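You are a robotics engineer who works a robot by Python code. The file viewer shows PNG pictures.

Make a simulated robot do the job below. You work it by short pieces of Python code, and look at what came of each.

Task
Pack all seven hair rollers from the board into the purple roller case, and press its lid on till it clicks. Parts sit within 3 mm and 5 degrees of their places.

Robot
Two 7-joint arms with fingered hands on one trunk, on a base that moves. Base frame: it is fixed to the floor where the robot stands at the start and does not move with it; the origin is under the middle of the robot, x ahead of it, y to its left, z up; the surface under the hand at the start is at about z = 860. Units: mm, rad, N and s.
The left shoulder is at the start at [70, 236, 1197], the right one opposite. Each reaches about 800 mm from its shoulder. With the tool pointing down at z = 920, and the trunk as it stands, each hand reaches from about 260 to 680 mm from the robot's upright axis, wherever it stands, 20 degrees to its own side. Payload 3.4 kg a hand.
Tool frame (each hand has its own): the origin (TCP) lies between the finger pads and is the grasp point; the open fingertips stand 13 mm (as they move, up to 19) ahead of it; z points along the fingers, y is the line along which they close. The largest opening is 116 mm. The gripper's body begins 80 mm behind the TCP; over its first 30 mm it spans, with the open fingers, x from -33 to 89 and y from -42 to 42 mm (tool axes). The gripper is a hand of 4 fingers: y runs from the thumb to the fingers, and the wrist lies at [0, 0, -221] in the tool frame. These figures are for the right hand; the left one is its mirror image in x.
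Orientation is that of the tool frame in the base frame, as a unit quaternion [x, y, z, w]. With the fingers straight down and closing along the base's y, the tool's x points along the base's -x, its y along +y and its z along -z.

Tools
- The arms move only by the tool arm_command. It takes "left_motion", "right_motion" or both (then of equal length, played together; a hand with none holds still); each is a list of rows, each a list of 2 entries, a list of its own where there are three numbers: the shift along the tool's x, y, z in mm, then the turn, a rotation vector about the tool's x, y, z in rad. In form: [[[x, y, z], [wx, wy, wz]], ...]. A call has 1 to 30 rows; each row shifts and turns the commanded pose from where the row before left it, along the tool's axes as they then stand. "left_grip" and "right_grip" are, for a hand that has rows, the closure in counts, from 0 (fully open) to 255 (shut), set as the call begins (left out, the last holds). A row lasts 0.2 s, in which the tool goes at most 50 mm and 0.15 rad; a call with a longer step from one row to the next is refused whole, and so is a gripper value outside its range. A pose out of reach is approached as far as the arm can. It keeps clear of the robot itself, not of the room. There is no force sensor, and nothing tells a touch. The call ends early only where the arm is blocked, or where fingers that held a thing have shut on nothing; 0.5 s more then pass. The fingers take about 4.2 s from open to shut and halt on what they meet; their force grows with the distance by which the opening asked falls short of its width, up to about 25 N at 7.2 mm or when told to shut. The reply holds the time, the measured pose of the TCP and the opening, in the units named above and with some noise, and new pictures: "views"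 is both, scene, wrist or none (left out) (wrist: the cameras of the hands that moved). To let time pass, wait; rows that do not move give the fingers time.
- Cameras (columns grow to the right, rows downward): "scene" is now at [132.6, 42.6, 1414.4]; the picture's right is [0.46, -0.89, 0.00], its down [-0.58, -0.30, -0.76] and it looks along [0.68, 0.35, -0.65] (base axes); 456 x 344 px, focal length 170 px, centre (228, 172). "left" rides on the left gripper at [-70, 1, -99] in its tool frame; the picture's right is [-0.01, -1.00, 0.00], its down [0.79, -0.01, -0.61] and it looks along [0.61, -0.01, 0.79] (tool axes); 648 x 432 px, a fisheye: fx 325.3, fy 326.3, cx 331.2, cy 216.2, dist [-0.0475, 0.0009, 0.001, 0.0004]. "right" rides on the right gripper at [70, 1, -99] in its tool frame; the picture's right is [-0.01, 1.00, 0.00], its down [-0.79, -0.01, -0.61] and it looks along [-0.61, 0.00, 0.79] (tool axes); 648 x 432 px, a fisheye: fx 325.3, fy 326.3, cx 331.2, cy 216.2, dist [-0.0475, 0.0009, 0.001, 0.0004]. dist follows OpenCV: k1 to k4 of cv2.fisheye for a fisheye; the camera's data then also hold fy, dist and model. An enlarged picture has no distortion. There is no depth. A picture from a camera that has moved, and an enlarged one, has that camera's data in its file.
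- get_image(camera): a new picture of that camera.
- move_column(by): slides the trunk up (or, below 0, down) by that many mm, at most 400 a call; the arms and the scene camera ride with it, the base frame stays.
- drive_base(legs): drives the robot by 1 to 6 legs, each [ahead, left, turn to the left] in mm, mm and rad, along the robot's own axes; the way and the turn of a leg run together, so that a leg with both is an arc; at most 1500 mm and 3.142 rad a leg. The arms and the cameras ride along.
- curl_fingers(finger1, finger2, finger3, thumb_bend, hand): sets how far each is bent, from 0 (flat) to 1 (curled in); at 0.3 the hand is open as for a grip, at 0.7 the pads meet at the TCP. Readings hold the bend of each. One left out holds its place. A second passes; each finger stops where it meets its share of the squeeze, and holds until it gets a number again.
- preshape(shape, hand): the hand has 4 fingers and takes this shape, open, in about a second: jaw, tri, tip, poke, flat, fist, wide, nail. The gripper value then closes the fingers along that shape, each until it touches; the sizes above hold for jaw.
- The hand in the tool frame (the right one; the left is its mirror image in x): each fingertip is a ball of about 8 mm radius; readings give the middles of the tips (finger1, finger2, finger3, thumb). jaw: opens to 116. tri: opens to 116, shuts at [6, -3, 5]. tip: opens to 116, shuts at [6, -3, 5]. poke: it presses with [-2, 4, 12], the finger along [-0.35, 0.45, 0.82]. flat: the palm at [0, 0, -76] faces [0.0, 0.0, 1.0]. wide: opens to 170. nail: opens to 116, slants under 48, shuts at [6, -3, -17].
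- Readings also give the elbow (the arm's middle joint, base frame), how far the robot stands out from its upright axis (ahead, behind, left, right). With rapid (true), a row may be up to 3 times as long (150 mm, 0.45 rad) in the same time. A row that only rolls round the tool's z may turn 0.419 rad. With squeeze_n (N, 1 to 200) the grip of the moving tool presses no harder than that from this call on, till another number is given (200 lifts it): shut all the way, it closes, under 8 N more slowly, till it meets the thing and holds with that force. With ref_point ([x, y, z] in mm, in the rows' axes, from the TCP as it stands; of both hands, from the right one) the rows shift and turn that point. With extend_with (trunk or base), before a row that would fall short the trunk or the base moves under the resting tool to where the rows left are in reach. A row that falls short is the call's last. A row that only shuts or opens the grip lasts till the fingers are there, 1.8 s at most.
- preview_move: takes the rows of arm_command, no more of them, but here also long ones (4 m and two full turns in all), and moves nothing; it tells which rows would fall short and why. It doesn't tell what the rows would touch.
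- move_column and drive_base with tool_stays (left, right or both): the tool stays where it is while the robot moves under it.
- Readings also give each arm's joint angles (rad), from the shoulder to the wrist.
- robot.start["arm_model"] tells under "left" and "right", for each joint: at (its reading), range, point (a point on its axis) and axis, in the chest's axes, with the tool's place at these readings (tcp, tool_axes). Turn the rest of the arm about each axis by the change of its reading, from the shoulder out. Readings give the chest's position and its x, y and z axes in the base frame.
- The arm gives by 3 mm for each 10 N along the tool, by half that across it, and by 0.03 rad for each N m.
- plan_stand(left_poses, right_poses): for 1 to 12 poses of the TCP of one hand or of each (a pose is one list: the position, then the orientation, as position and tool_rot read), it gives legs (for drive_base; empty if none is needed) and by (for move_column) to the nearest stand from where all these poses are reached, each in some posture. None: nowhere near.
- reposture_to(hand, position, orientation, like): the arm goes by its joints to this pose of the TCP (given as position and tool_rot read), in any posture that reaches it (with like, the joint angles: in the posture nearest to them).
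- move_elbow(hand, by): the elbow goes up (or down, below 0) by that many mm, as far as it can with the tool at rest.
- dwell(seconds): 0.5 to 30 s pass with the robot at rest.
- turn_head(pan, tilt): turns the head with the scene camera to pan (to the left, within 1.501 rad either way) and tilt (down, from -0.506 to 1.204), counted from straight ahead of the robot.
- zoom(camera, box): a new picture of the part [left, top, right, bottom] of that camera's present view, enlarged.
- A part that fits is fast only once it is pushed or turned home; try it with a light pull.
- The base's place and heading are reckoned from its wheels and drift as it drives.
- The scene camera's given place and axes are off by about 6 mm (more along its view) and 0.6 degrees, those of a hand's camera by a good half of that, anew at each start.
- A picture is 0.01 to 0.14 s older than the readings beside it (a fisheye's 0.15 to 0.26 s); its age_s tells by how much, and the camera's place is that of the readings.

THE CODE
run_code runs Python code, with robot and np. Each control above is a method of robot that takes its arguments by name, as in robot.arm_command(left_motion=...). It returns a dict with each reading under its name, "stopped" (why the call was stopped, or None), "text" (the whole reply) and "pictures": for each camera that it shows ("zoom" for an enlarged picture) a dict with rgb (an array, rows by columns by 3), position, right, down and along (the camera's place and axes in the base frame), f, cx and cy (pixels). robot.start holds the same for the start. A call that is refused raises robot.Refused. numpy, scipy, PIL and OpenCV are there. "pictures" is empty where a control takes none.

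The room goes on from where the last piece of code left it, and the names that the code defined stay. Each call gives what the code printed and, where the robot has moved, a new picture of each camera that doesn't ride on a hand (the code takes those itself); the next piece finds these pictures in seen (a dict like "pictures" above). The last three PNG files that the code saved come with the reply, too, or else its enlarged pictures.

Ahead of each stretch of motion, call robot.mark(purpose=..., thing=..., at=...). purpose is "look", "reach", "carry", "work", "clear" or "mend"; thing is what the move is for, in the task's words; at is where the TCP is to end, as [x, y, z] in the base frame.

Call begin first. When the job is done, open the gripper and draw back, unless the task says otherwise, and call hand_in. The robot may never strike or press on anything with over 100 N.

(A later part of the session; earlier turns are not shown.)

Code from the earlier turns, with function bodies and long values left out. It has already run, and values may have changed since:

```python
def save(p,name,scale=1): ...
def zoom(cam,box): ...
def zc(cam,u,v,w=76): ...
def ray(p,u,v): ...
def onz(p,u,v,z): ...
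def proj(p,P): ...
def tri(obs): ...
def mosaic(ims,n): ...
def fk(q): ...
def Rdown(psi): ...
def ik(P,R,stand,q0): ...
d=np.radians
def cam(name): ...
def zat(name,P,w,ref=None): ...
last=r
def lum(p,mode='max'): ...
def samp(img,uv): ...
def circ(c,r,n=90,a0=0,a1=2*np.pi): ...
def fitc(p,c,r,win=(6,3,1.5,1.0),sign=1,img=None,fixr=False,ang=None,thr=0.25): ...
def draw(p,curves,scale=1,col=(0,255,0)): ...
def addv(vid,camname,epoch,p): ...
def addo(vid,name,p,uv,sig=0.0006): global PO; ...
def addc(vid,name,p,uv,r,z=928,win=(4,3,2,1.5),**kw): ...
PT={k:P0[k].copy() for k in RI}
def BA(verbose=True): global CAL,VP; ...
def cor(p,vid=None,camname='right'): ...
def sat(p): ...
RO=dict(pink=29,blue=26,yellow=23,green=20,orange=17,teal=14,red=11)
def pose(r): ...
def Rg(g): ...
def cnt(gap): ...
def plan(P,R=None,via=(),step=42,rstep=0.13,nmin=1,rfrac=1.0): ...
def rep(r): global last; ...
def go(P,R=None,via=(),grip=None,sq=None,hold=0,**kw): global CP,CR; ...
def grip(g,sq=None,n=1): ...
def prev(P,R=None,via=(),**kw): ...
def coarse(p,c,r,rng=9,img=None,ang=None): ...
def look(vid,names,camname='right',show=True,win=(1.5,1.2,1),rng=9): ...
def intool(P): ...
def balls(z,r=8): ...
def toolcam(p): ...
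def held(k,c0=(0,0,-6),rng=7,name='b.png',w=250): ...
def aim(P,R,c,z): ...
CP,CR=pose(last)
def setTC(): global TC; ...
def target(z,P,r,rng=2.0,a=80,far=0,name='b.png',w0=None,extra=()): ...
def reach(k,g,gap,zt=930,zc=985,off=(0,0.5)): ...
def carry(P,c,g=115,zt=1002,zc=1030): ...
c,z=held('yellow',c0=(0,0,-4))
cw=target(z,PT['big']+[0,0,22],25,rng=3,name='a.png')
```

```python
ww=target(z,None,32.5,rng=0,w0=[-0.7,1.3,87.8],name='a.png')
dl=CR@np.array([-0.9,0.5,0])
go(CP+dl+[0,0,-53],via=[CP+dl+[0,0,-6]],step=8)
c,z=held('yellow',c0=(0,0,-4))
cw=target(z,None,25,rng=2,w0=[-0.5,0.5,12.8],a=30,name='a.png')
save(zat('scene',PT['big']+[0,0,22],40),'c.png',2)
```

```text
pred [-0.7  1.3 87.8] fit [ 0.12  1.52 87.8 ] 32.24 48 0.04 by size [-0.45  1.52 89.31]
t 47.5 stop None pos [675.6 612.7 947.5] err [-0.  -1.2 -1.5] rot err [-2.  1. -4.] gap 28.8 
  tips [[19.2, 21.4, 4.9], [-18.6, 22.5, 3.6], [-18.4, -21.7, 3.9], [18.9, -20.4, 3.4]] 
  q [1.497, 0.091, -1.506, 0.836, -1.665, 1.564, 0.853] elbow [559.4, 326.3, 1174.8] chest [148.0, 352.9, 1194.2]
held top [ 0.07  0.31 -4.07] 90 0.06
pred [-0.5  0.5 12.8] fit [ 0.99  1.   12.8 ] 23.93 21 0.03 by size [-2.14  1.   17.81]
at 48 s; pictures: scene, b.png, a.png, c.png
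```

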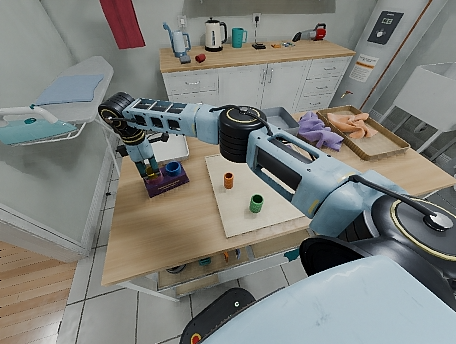

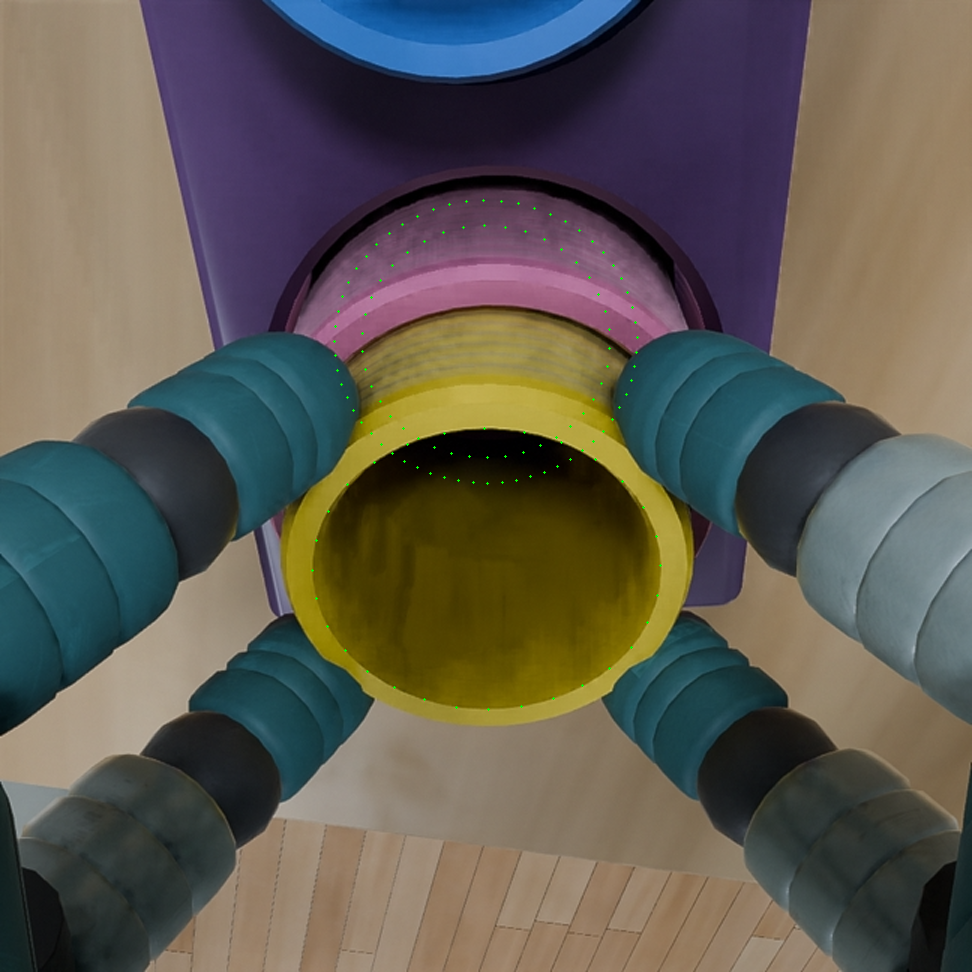

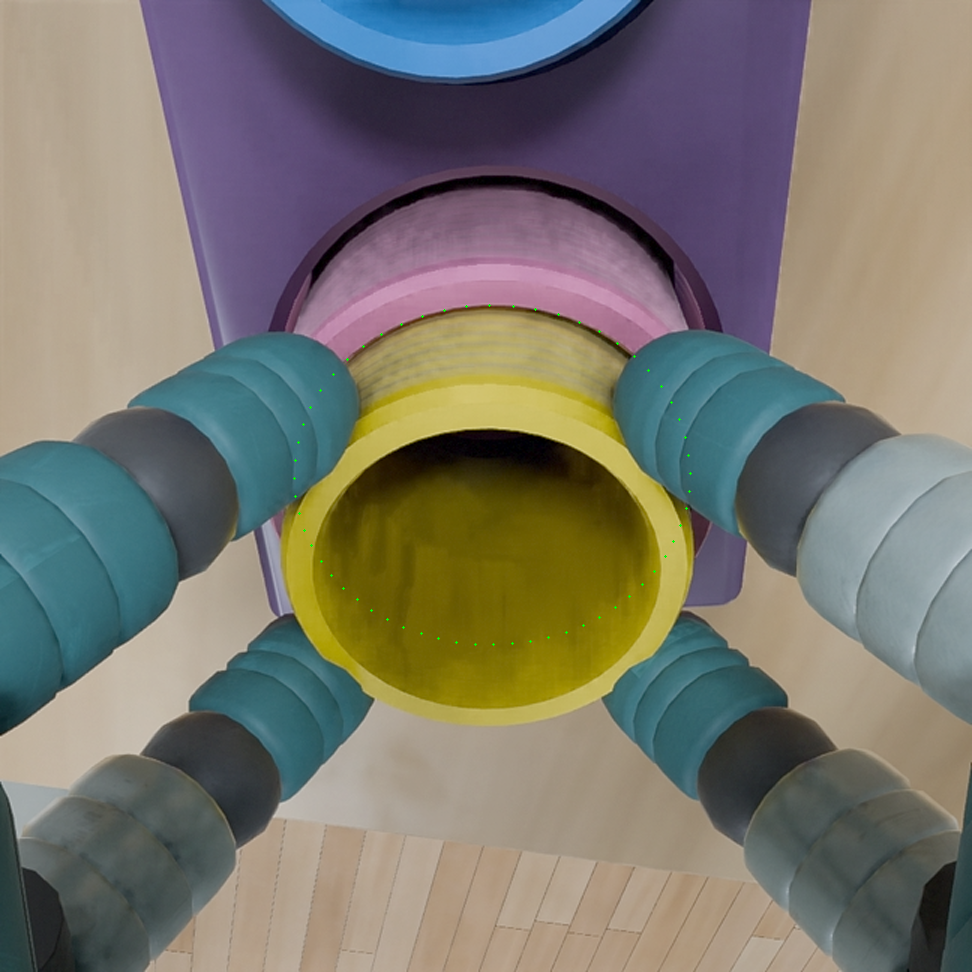

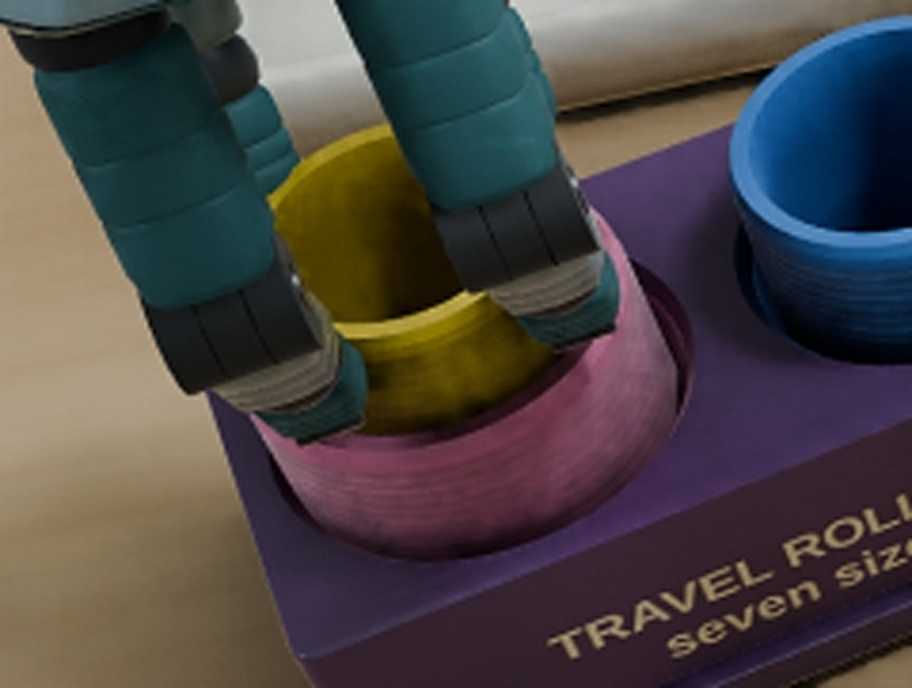

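```python
robot.mark(purpose='clear',thing='yellow hair roller',at=[676,613,985])
grip(cnt(50))
c,z=held('yellow',c0=(0,0,12.8),name='a.png')
save(zat('scene',PT['big']+[0,0,22],40),'c.png',2)
```

```text
t 48.5 stop None pos [675.6 612.7 947.6] err [-0.  -1.2 -1.4] rot err [-2.  1. -4.] gap 50.3 
  tips [[18.9, 32.0, 4.1], [-18.7, 33.0, 4.6], [-18.6, -33.1, 3.3], [19.0, -32.7, 3.5]] 
  q [1.497, 0.091, -1.506, 0.836, -1.665, 1.564, 0.853] elbow [559.4, 326.3, 1174.8] chest [148.0, 352.9, 1194.2]
held top [ 0.36  0.43 13.58] 90 0.07
at 49 s; pictures: scene, a.png, c.png
```

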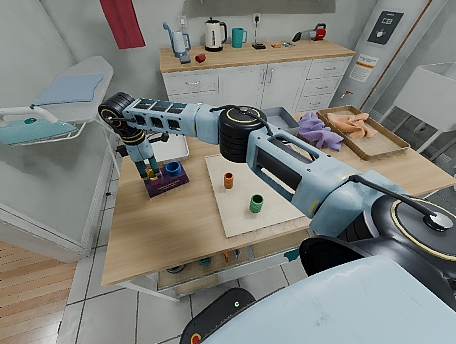

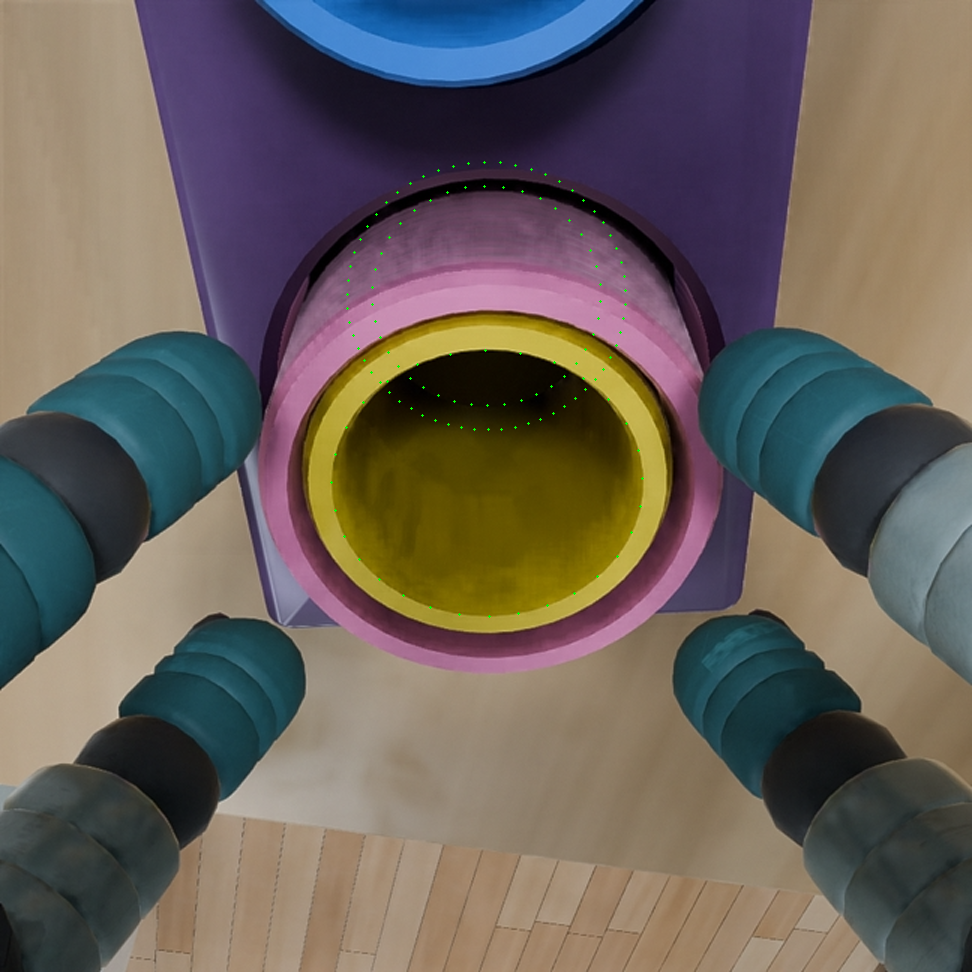

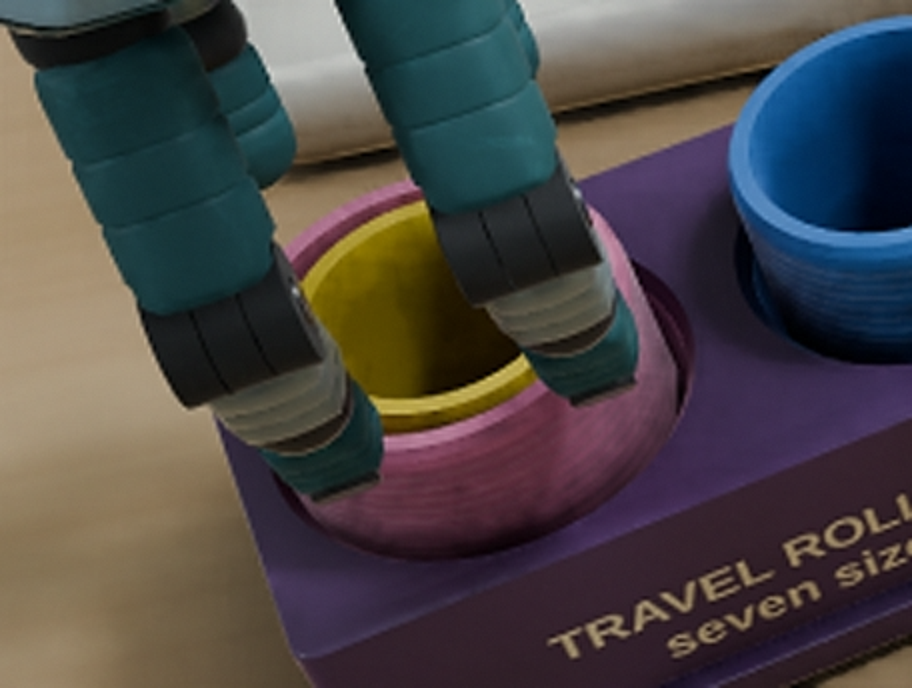

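```python
CPbig=CP.copy()
robot.mark(purpose='reach',thing='green hair roller',at=[557,264,930])
reach('green',115,None,zc=990)
c,z=held('green',c0=(0,0,-4))
```

```text
t 53.3 stop None pos [556.6 263.5 929. ] err [-0.7 -0.3 -1. ] rot err [-2.  1. -4.] gap 50.1 
  tips [[18.9, 32.7, 3.8], [-18.7, 33.0, 4.6], [-18.6, -33.1, 3.3], [19.0, -32.7, 3.5]] 
  q [1.295, 1.552, -1.492, 2.47, -1.73, 1.454, 1.038] elbow [497.2, -33.8, 1192.9] chest [147.9, 349.7, 1197.4]
held top [ 1.04  0.32 -3.4 ] 90 0.06
at 53 s; pictures: scene, b.png
```

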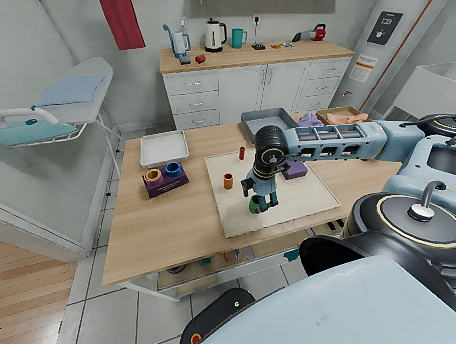

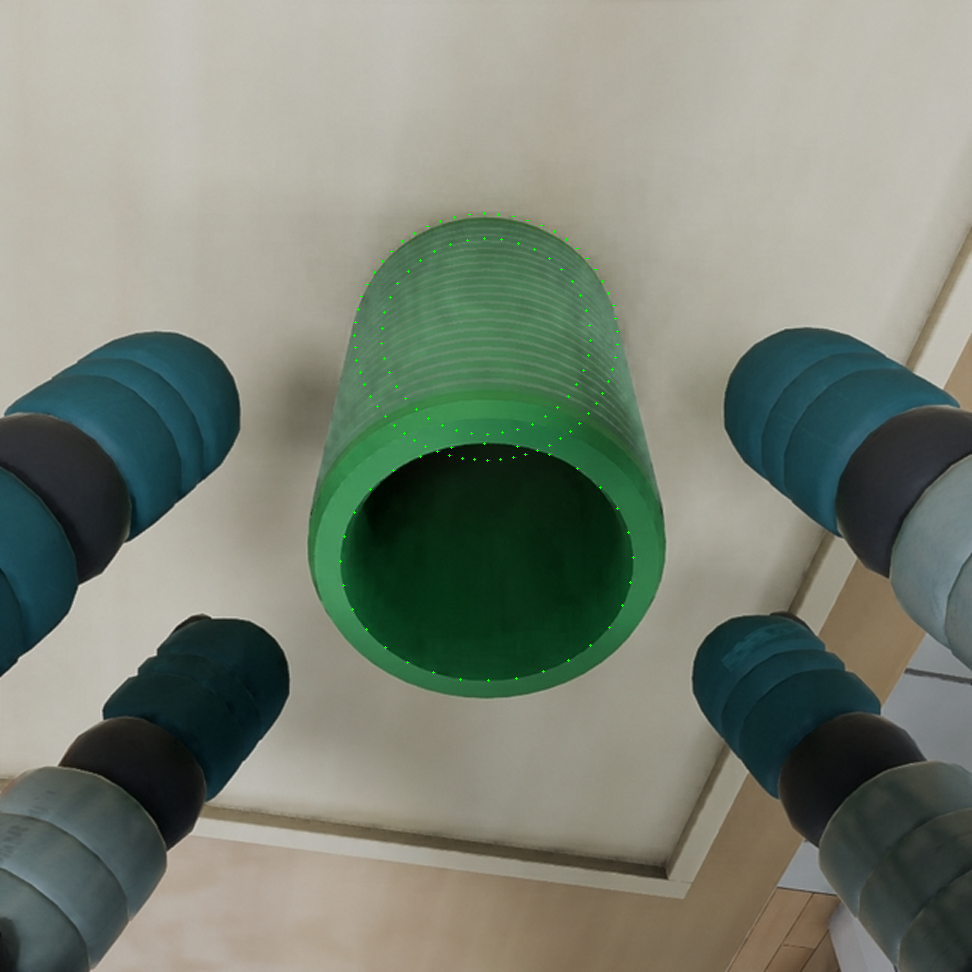

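```python
grip(cnt(10),sq=10)
c,z=held('green',c0=(0,0,-4))
assert 15<last['right_finger_gap']<27 and np.hypot(*c[:2])<2
robot.mark(purpose='carry',thing='green hair roller',at=[708,550,948])
carry(PT['small'],c)
c,z=held('green',c0=(0,0,-4))
ww=target(z,None,29.5,rng=0,w0=target(z,PT['small']+[0,0,22],22,rng=3,name='a.png')+[0,.6,22],name='d.png')
```

```text
t 54.4 stop None pos [556.6 263.7 929. ] err [-0.7 -0.1 -1. ] rot err [-1.  3. -4.] gap 24.0 
  tips [[19.4, 18.0, 3.1], [-19.2, 18.0, 3.7], [-19.1, -18.5, 4.4], [19.3, -15.3, 3.5]] 
  q [1.295, 1.552, -1.492, 2.47, -1.73, 1.454, 1.038] elbow [494.2, -35.2, 1190.8] chest [147.9, 349.7, 1197.4]
held top [-0.03  0.49 -3.46] 90 0.11
t 58.9 stop None pos [ 707.9  550.1 1000.8] err [-0.5  0.1 -1.2] rot err [-2.  1. -4.] gap 22.8 
  tips [[18.5, 18.0, 3.7], [-18.9, 18.3, 4.4], [-19.1, -18.5, 4.4], [19.0, -17.5, 3.6]] 
  q [1.55, 0.34, -1.443, 1.08, -1.646, 1.667, 0.845] elbow [588.7, 266.0, 1196.4] chest [147.6, 353.3, 1197.6]
held top [ 0.56  0.57 -4.46] 90 0.08
pred [ 0.2 -0.1 66.6] fit [ 0.4  -1.09 66.62] 22.16 54 0.03 by size [ 0.91 -1.08 65.41]
pred [ 0.4 -0.5 88.6] fit [-5.900e-01  6.000e-02  8.862e+01] 29.47 54 0.03 by size [-6.700e-01  6.000e-02  8.884e+01]
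at 59 s; pictures: scene, b.png, a.png, d.png
```

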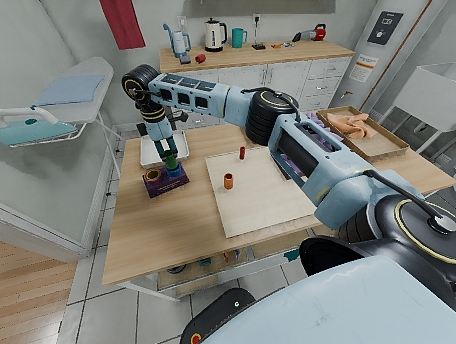

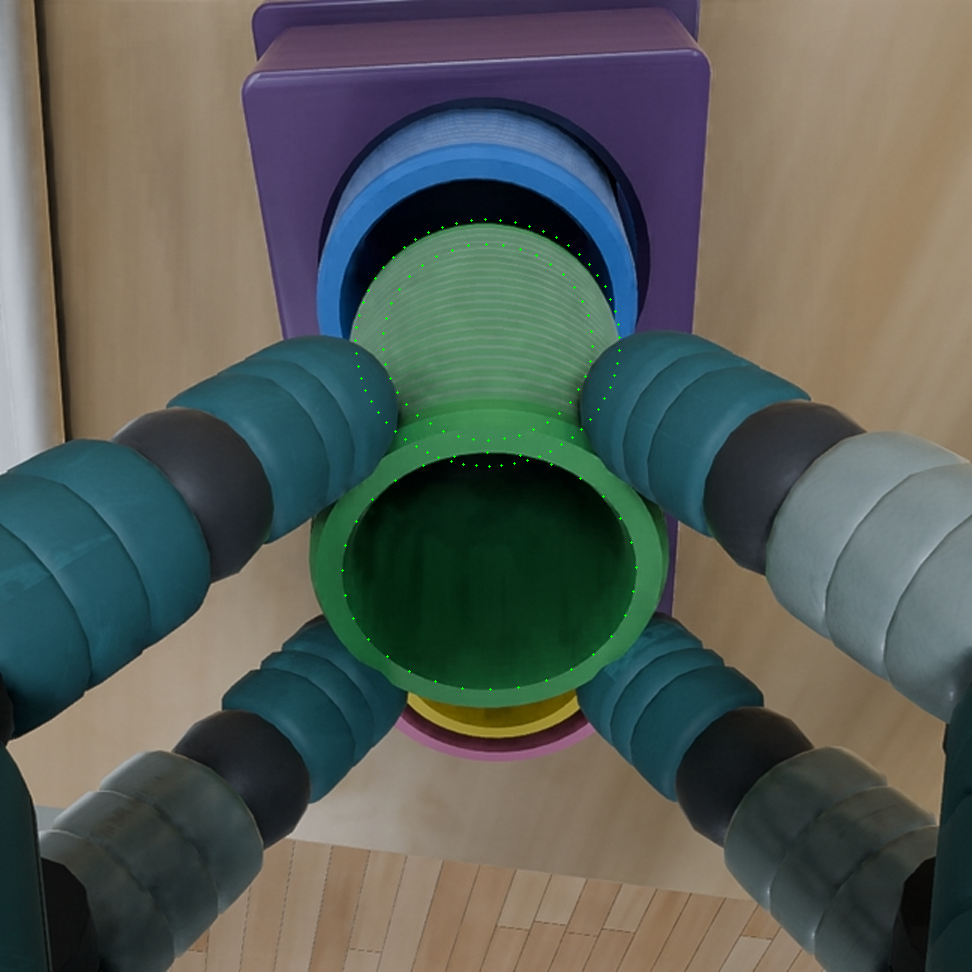

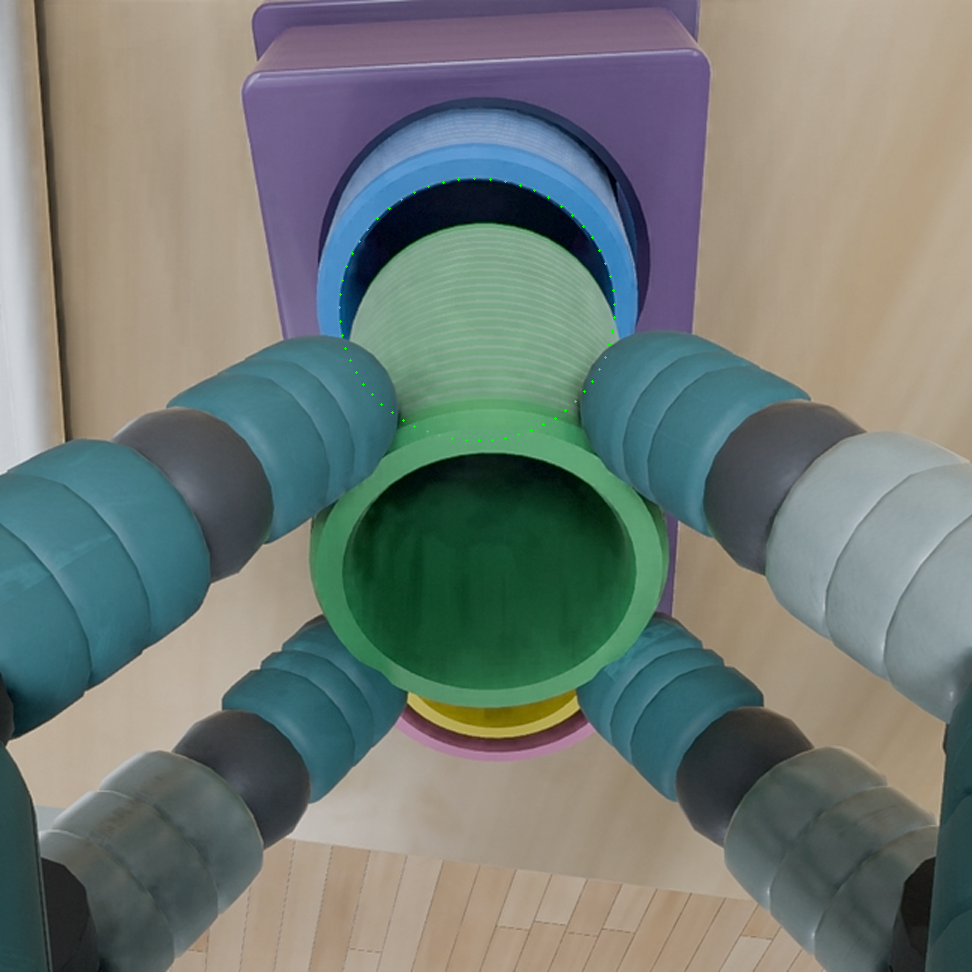

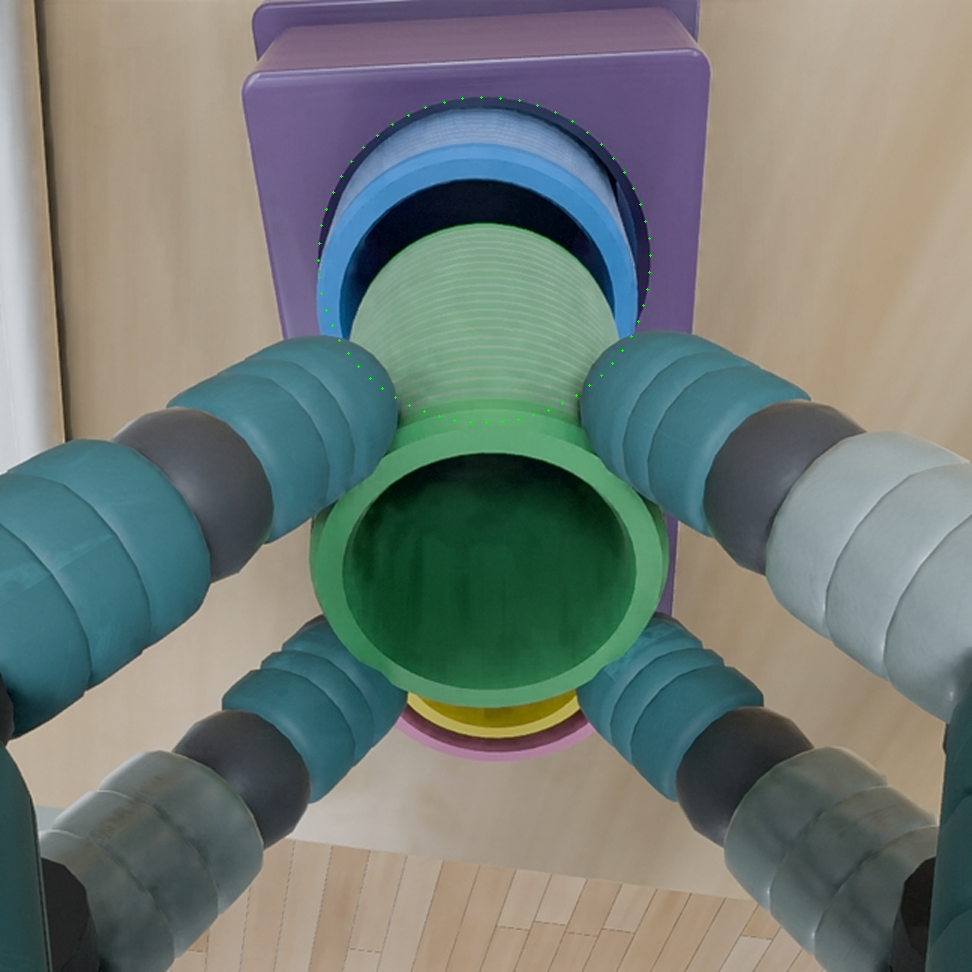

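```python
dl=CR@np.array([0.0,-1.0,0])
go(CP+dl+[0,0,-54.5],via=[CP+dl+[0,0,-6]],step=8)
c,z=held('green',c0=(0,0,-4))
assert last['stopped'] is None and abs(c[2]+4)<2 and np.hypot(*c[:2])<2
robot.mark(purpose='clear',thing='green hair roller',at=[708,550,985])
grip(cnt(44))
c,z=held('green',c0=(0,0,12),name='a.png')
CPsmall=CP.copy()
```

```text
t 61.2 stop None pos [709.4 549.6 946.5] err [ 0.  -0.8 -1. ] rot err [-2.  1. -4.] gap 22.8 
  tips [[18.5, 18.0, 3.7], [-18.9, 18.3, 4.4], [-19.1, -18.5, 4.4], [19.0, -17.5, 3.6]] 
  q [1.466, 0.333, -1.478, 1.059, -1.686, 1.573, 0.829] elbow [588.5, 263.6, 1173.4] chest [147.6, 353.3, 1197.6]
held top [ 0.55  0.56 -4.46] 90 0.08
t 62.3 stop None pos [709.5 549.5 946.5] err [ 0.1 -0.9 -1. ] rot err [-2.  1. -4.] gap 44.8 
  tips [[19.9, 29.8, 4.3], [-18.9, 30.5, 3.9], [-19.1, -29.0, 4.4], [19.3, -29.7, 3.6]] 
  q [1.466, 0.335, -1.478, 1.059, -1.686, 1.571, 0.829] elbow [589.5, 266.3, 1170.3] chest [147.6, 353.3, 1197.6]
held top [ 0.33  0.07 11.67] 90 0.06
at 62 s; pictures: scene, b.png, a.png
```

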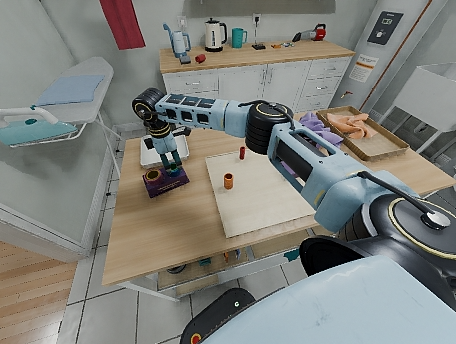

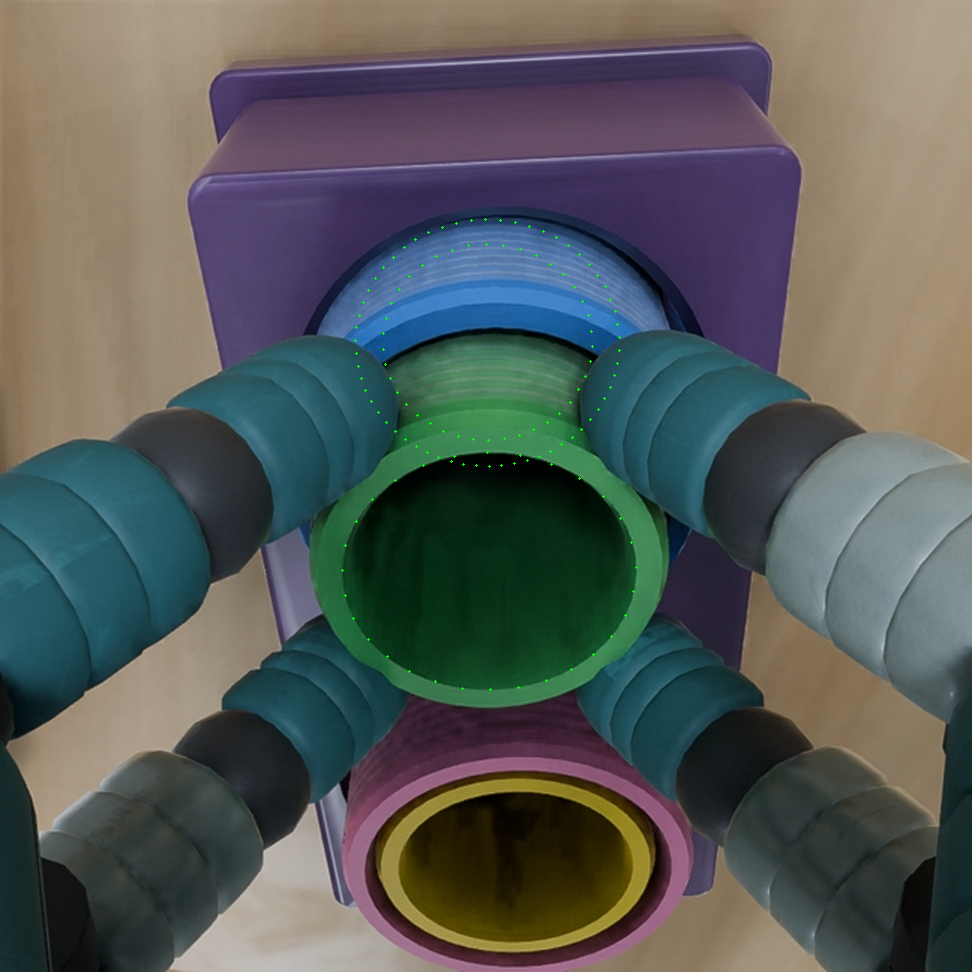

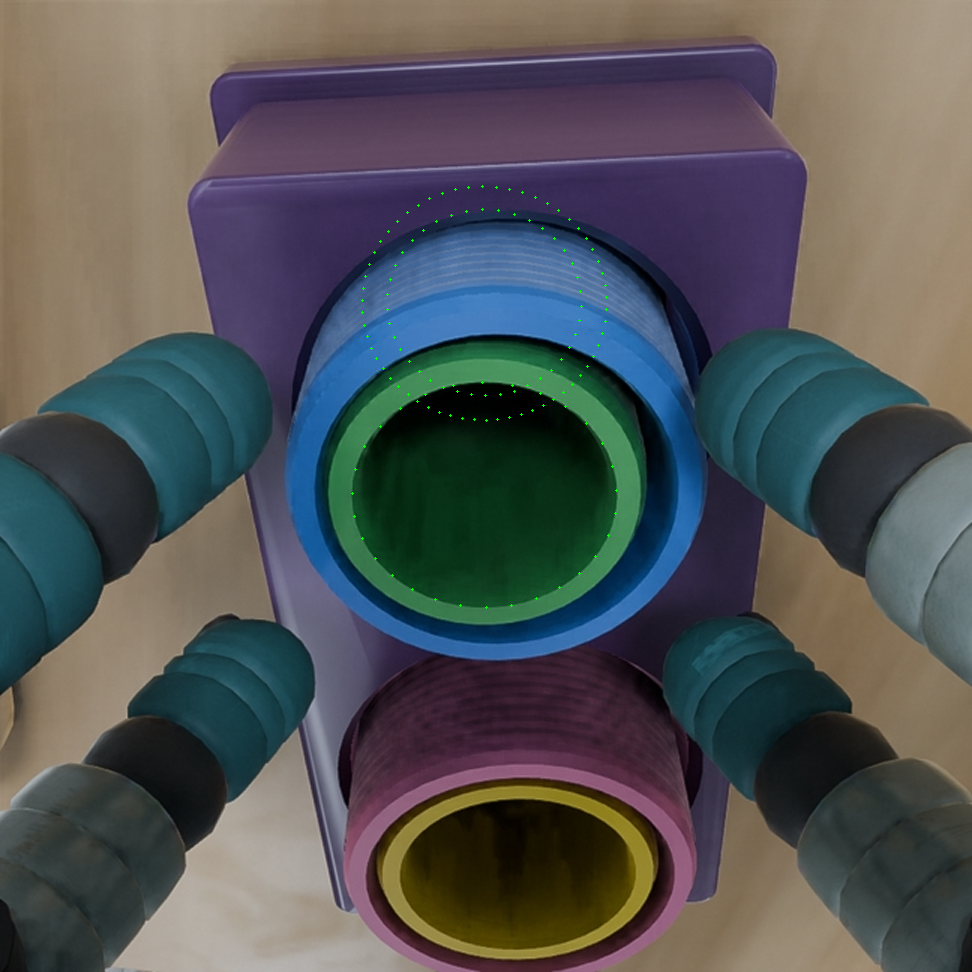

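```python
cb,rb,pts,sd=fitc(z,[0.5,1.5,11.3],22,win=(0.9,.7,.6));print('blue',cb,rb,len(pts),sd)
cg,rg,pts,sd=fitc(z,[0.5,0,11.3],16,win=(0.9,.7,.6));print('green',cg,rg,len(pts),sd)
ww=target(z,None,29.5,rng=0,w0=[-0.3,2.6,33.3],a=65,name='a.png')
robot.mark(purpose='reach',thing='orange hair roller',at=[656,348,930])
reach('orange',115,None,zc=990)
c,z=held('orange',c0=(0,0,-4))
```

```text
blue [ 0.3441418  1.5049525 11.3      ] 21.868758944782535 90 0.06399104476938121
green [ 0.56146382  0.07565713 11.3       ] 15.944526309912254 90 0.05834542597658297
pred [-0.3  2.6 33.3] fit [-0.66  2.89 33.3 ] 29.16 43 0.03 by size [-1.51  2.92 34.87]
t 65.7 stop None pos [656.9 347.4 928.7] err [ 0.2 -0.9 -1.3] rot err [-1.  3. -4.] gap 44.9 
  tips [[19.9, 29.8, 4.3], [-19.3, 31.7, 5.0], [-19.1, -30.3, 3.8], [19.3, -29.7, 3.6]] 
  q [1.374, 1.126, -1.489, 1.963, -1.686, 1.515, 0.948] elbow [570.2, 52.3, 1167.1] chest [147.6, 350.5, 1196.5]
held top [ 0.82  1.38 -4.7 ] 90 0.06
at 66 s; pictures: scene, a.png, b.png
```

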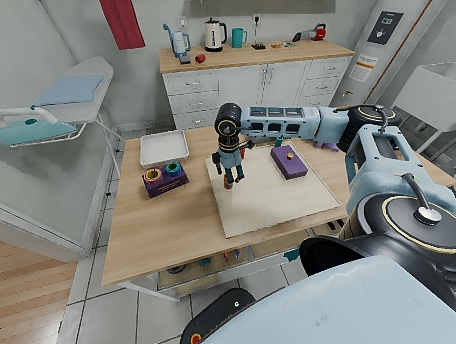

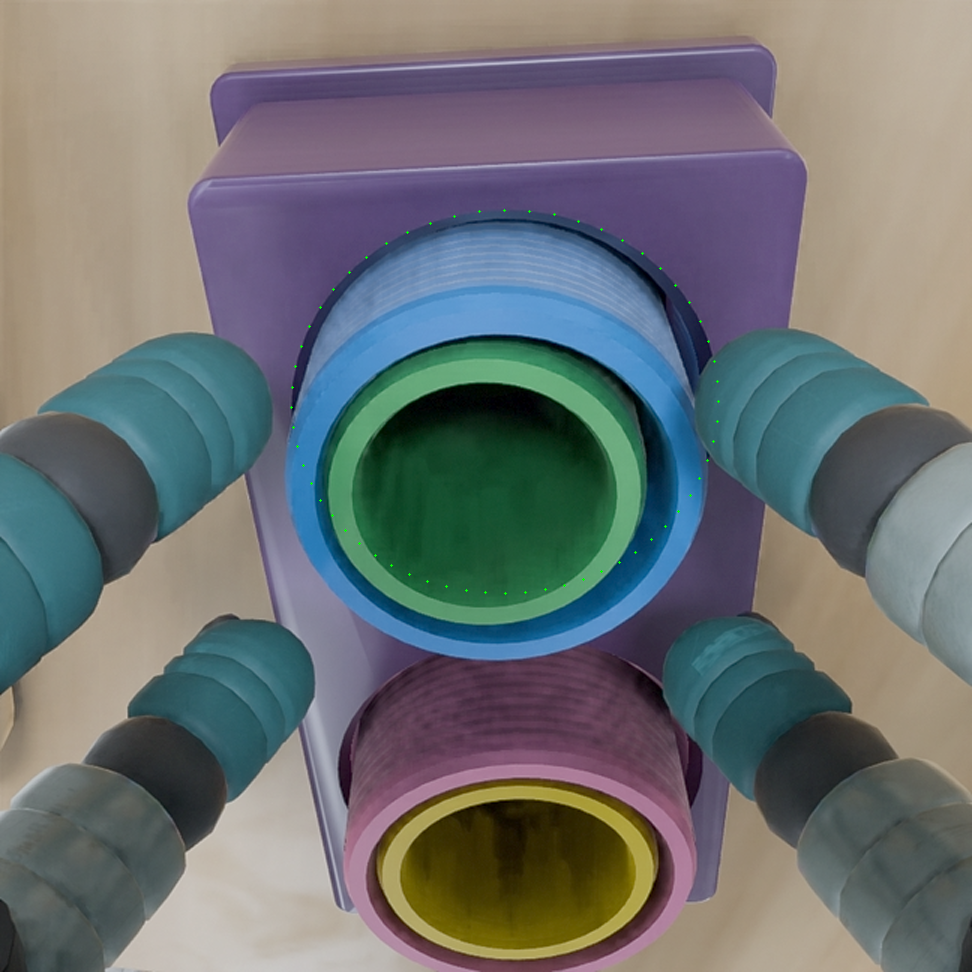

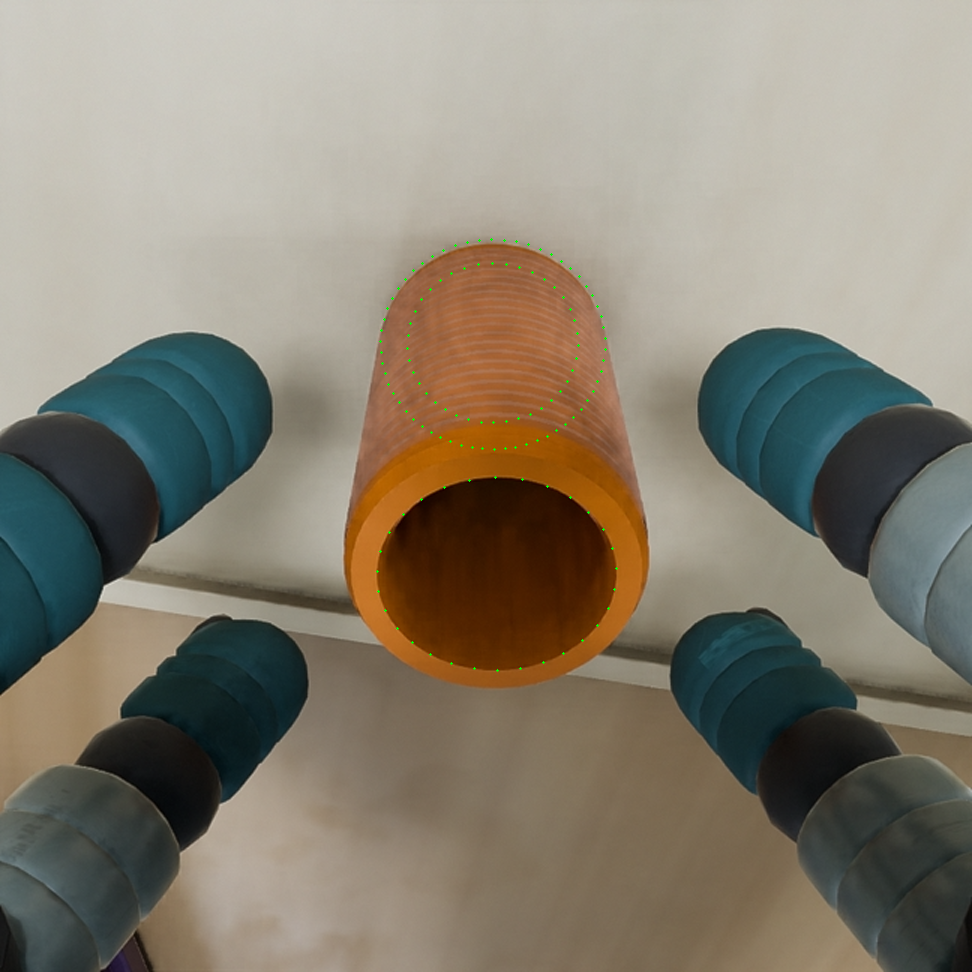

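```python
grip(cnt(3),sq=9)
c,z=held('orange',c0=(0,0,-4))
```

```text
t 67.7 stop None pos [657.4 347.8 929.2] err [ 0.7 -0.5 -0.8] rot err [-1.  3. -4.] gap 10.0 
  tips [[19.4, 8.9, 3.9], [-19.1, 13.8, 4.3], [-19.5, -12.4, 4.3], [19.3, -9.6, 3.2]] 
  q [1.375, 1.124, -1.489, 1.963, -1.686, 1.515, 0.949] elbow [570.2, 52.3, 1167.1] chest [147.7, 350.6, 1196.5]
held top [-0.07 -0.24 -4.39] 90 0.08
at 68 s; pictures: scene, b.png
```

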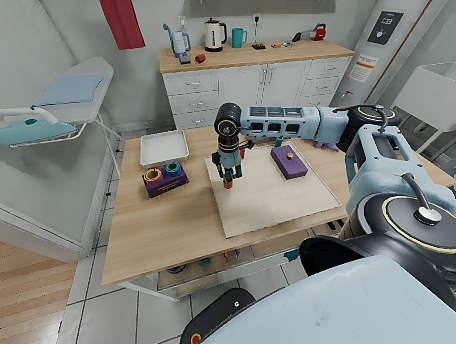

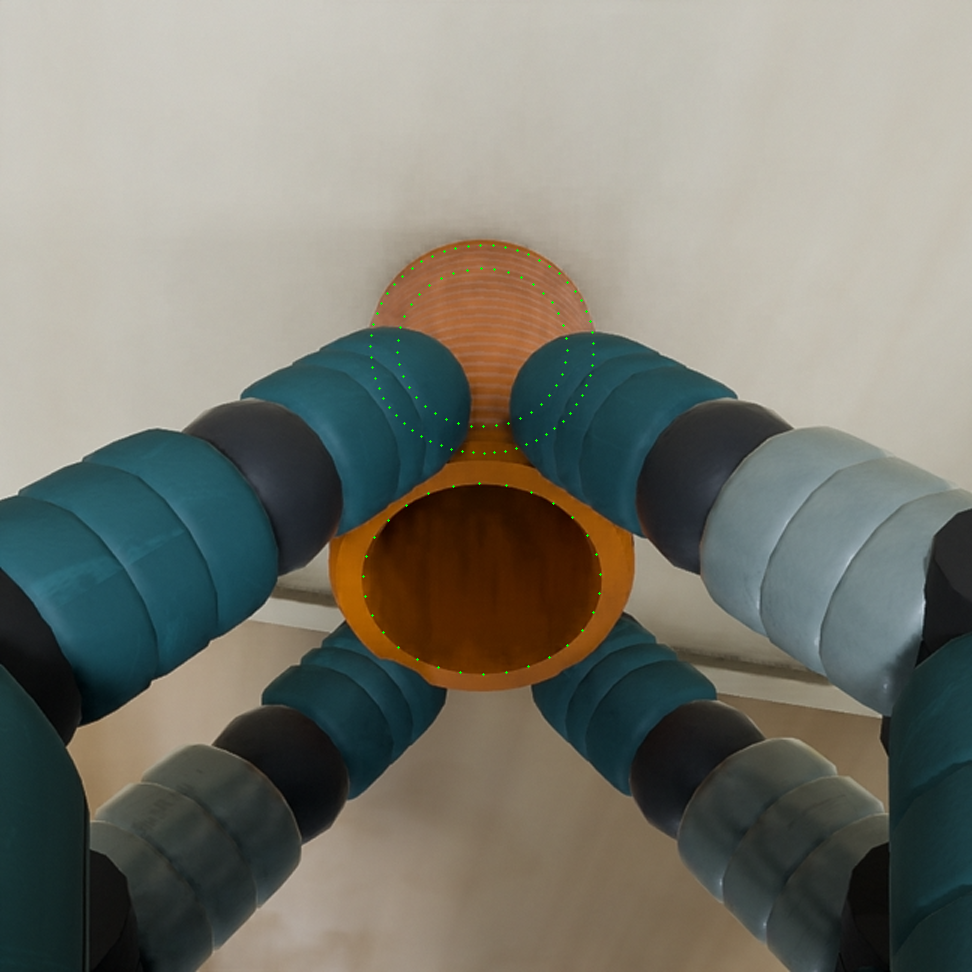

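```python
robot.mark(purpose='carry',thing='orange hair roller',at=[676,613,948])
go(CP+[0,0,12],step=8)
c,z=held('orange',c0=(0,0,-4))
save(zat('scene',PT['orange'],40),'c.png',2)
```

```text
t 68.6 stop None pos [655.2 347.8 940.4] err [-1.5 -0.5 -1.6] rot err [-3. -1. -4.] gap 10.3 
  tips [[18.6, 11.3, 3.9], [-19.1, 13.8, 4.3], [-19.5, -12.4, 4.3], [19.3, -9.6, 3.2]] 
  q [1.391, 1.129, -1.473, 1.972, -1.667, 1.541, 0.951] elbow [569.3, 52.5, 1173.7] chest [147.6, 350.5, 1196.5]
held top [-0.2  -0.24 -4.43] 90 0.09
at 69 s; pictures: scene, b.png, c.png
```

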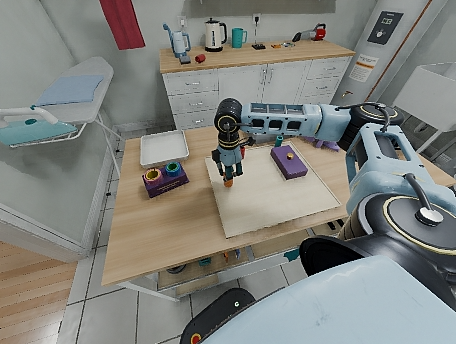

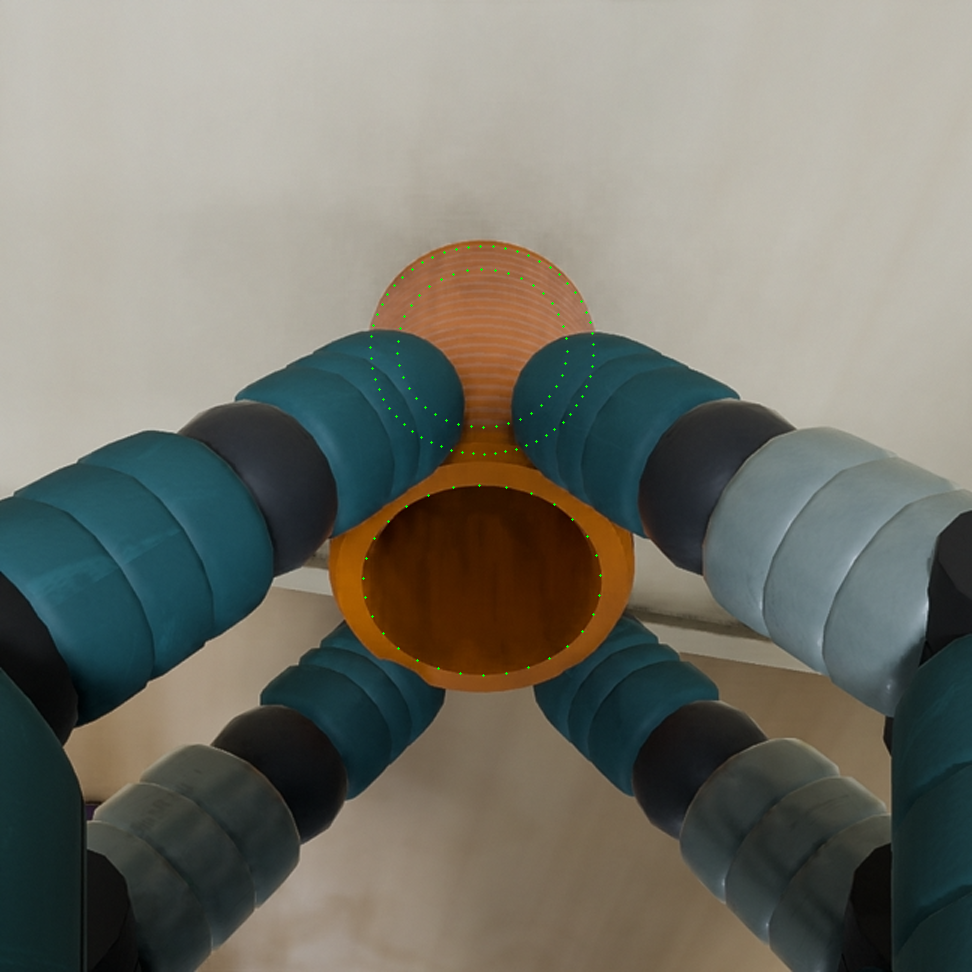

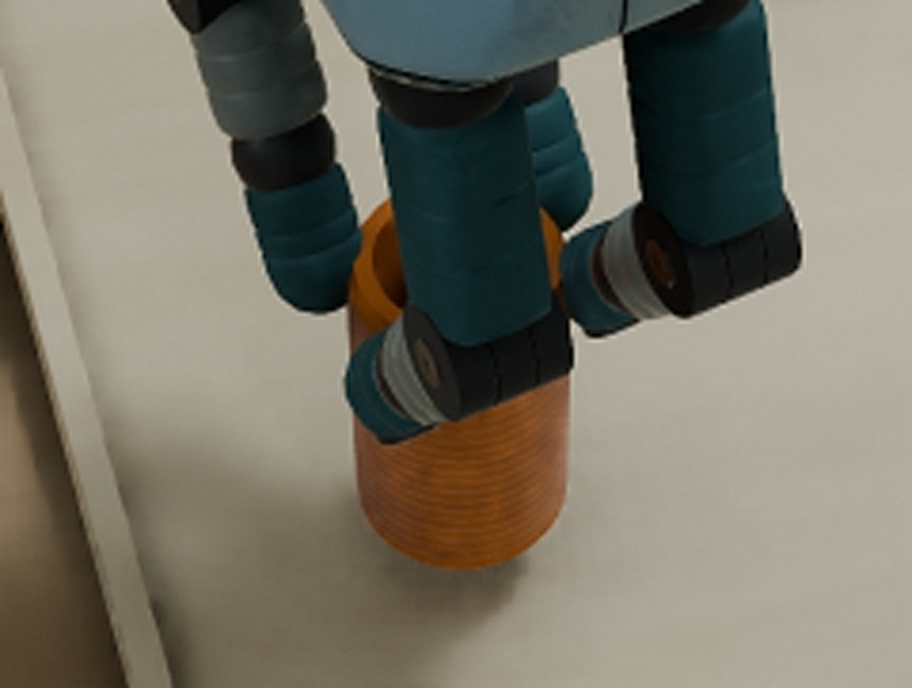

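```python
carry(PT['big'],c+[1,0,0])
c,z=held('orange',c0=(0,0,-4))
def bottom(z,c,k,a=60):
    cb,rb,pts,sd=fitc(z,c+[0,0,58.5],RO[k],win=(3,2,1),sign=-1,fixr=True,ang=d(np.arange(-a,a+1,3)));print('bottom',cb.round(2),len(pts),round(sd,2));return cb
cb=bottom(z,c,'orange',50)
cy=target(z,PT['big']+[0,0,22],19,rng=3,a=65,name='a.png',extra=[circ(cb,17,40)])
cpk=target(z,None,25,rng=1,w0=cy+[-1,0.6,0],a=70,name='d.png')
ww=target(z,None,32.5,rng=0,w0=cpk+[1.3,0.5,22],name='d.png')
```

```text
t 72.7 stop None pos [676.1 612.5 998.7] err [ 0.6 -1.3 -3.3] rot err [-3. -1. -4.] gap 9.8 
  tips [[18.6, 11.3, 3.9], [-19.1, 13.8, 4.3], [-19.5, -12.4, 4.3], [18.4, -10.1, 4.4]] 
  q [1.578, 0.091, -1.475, 0.836, -1.632, 1.648, 0.853] elbow [562.0, 327.4, 1200.1] chest [147.3, 351.1, 1195.7]
held top [-0.24 -0.32 -4.27] 90 0.1
bottom [6.300e-01 4.000e-02 5.423e+01] 34 0.03
pred [-0.8 -0.2 64.5] fit [ 1.33  0.52 64.49] 19.0 44 0.04 by size [ 1.33  0.52 64.48]
pred [ 0.3  1.1 64.5] fit [-0.08  0.91 64.49] 25.01 47 0.03 by size [-4.00e-02  9.10e-01  6.44e+01]
pred [ 1.2  1.4 86.5] fit [ 1.39  1.47 86.49] 32.23 48 0.04 by size [ 0.8   1.48 88.07]
at 73 s; pictures: scene, b.png, a.png, d.png
```

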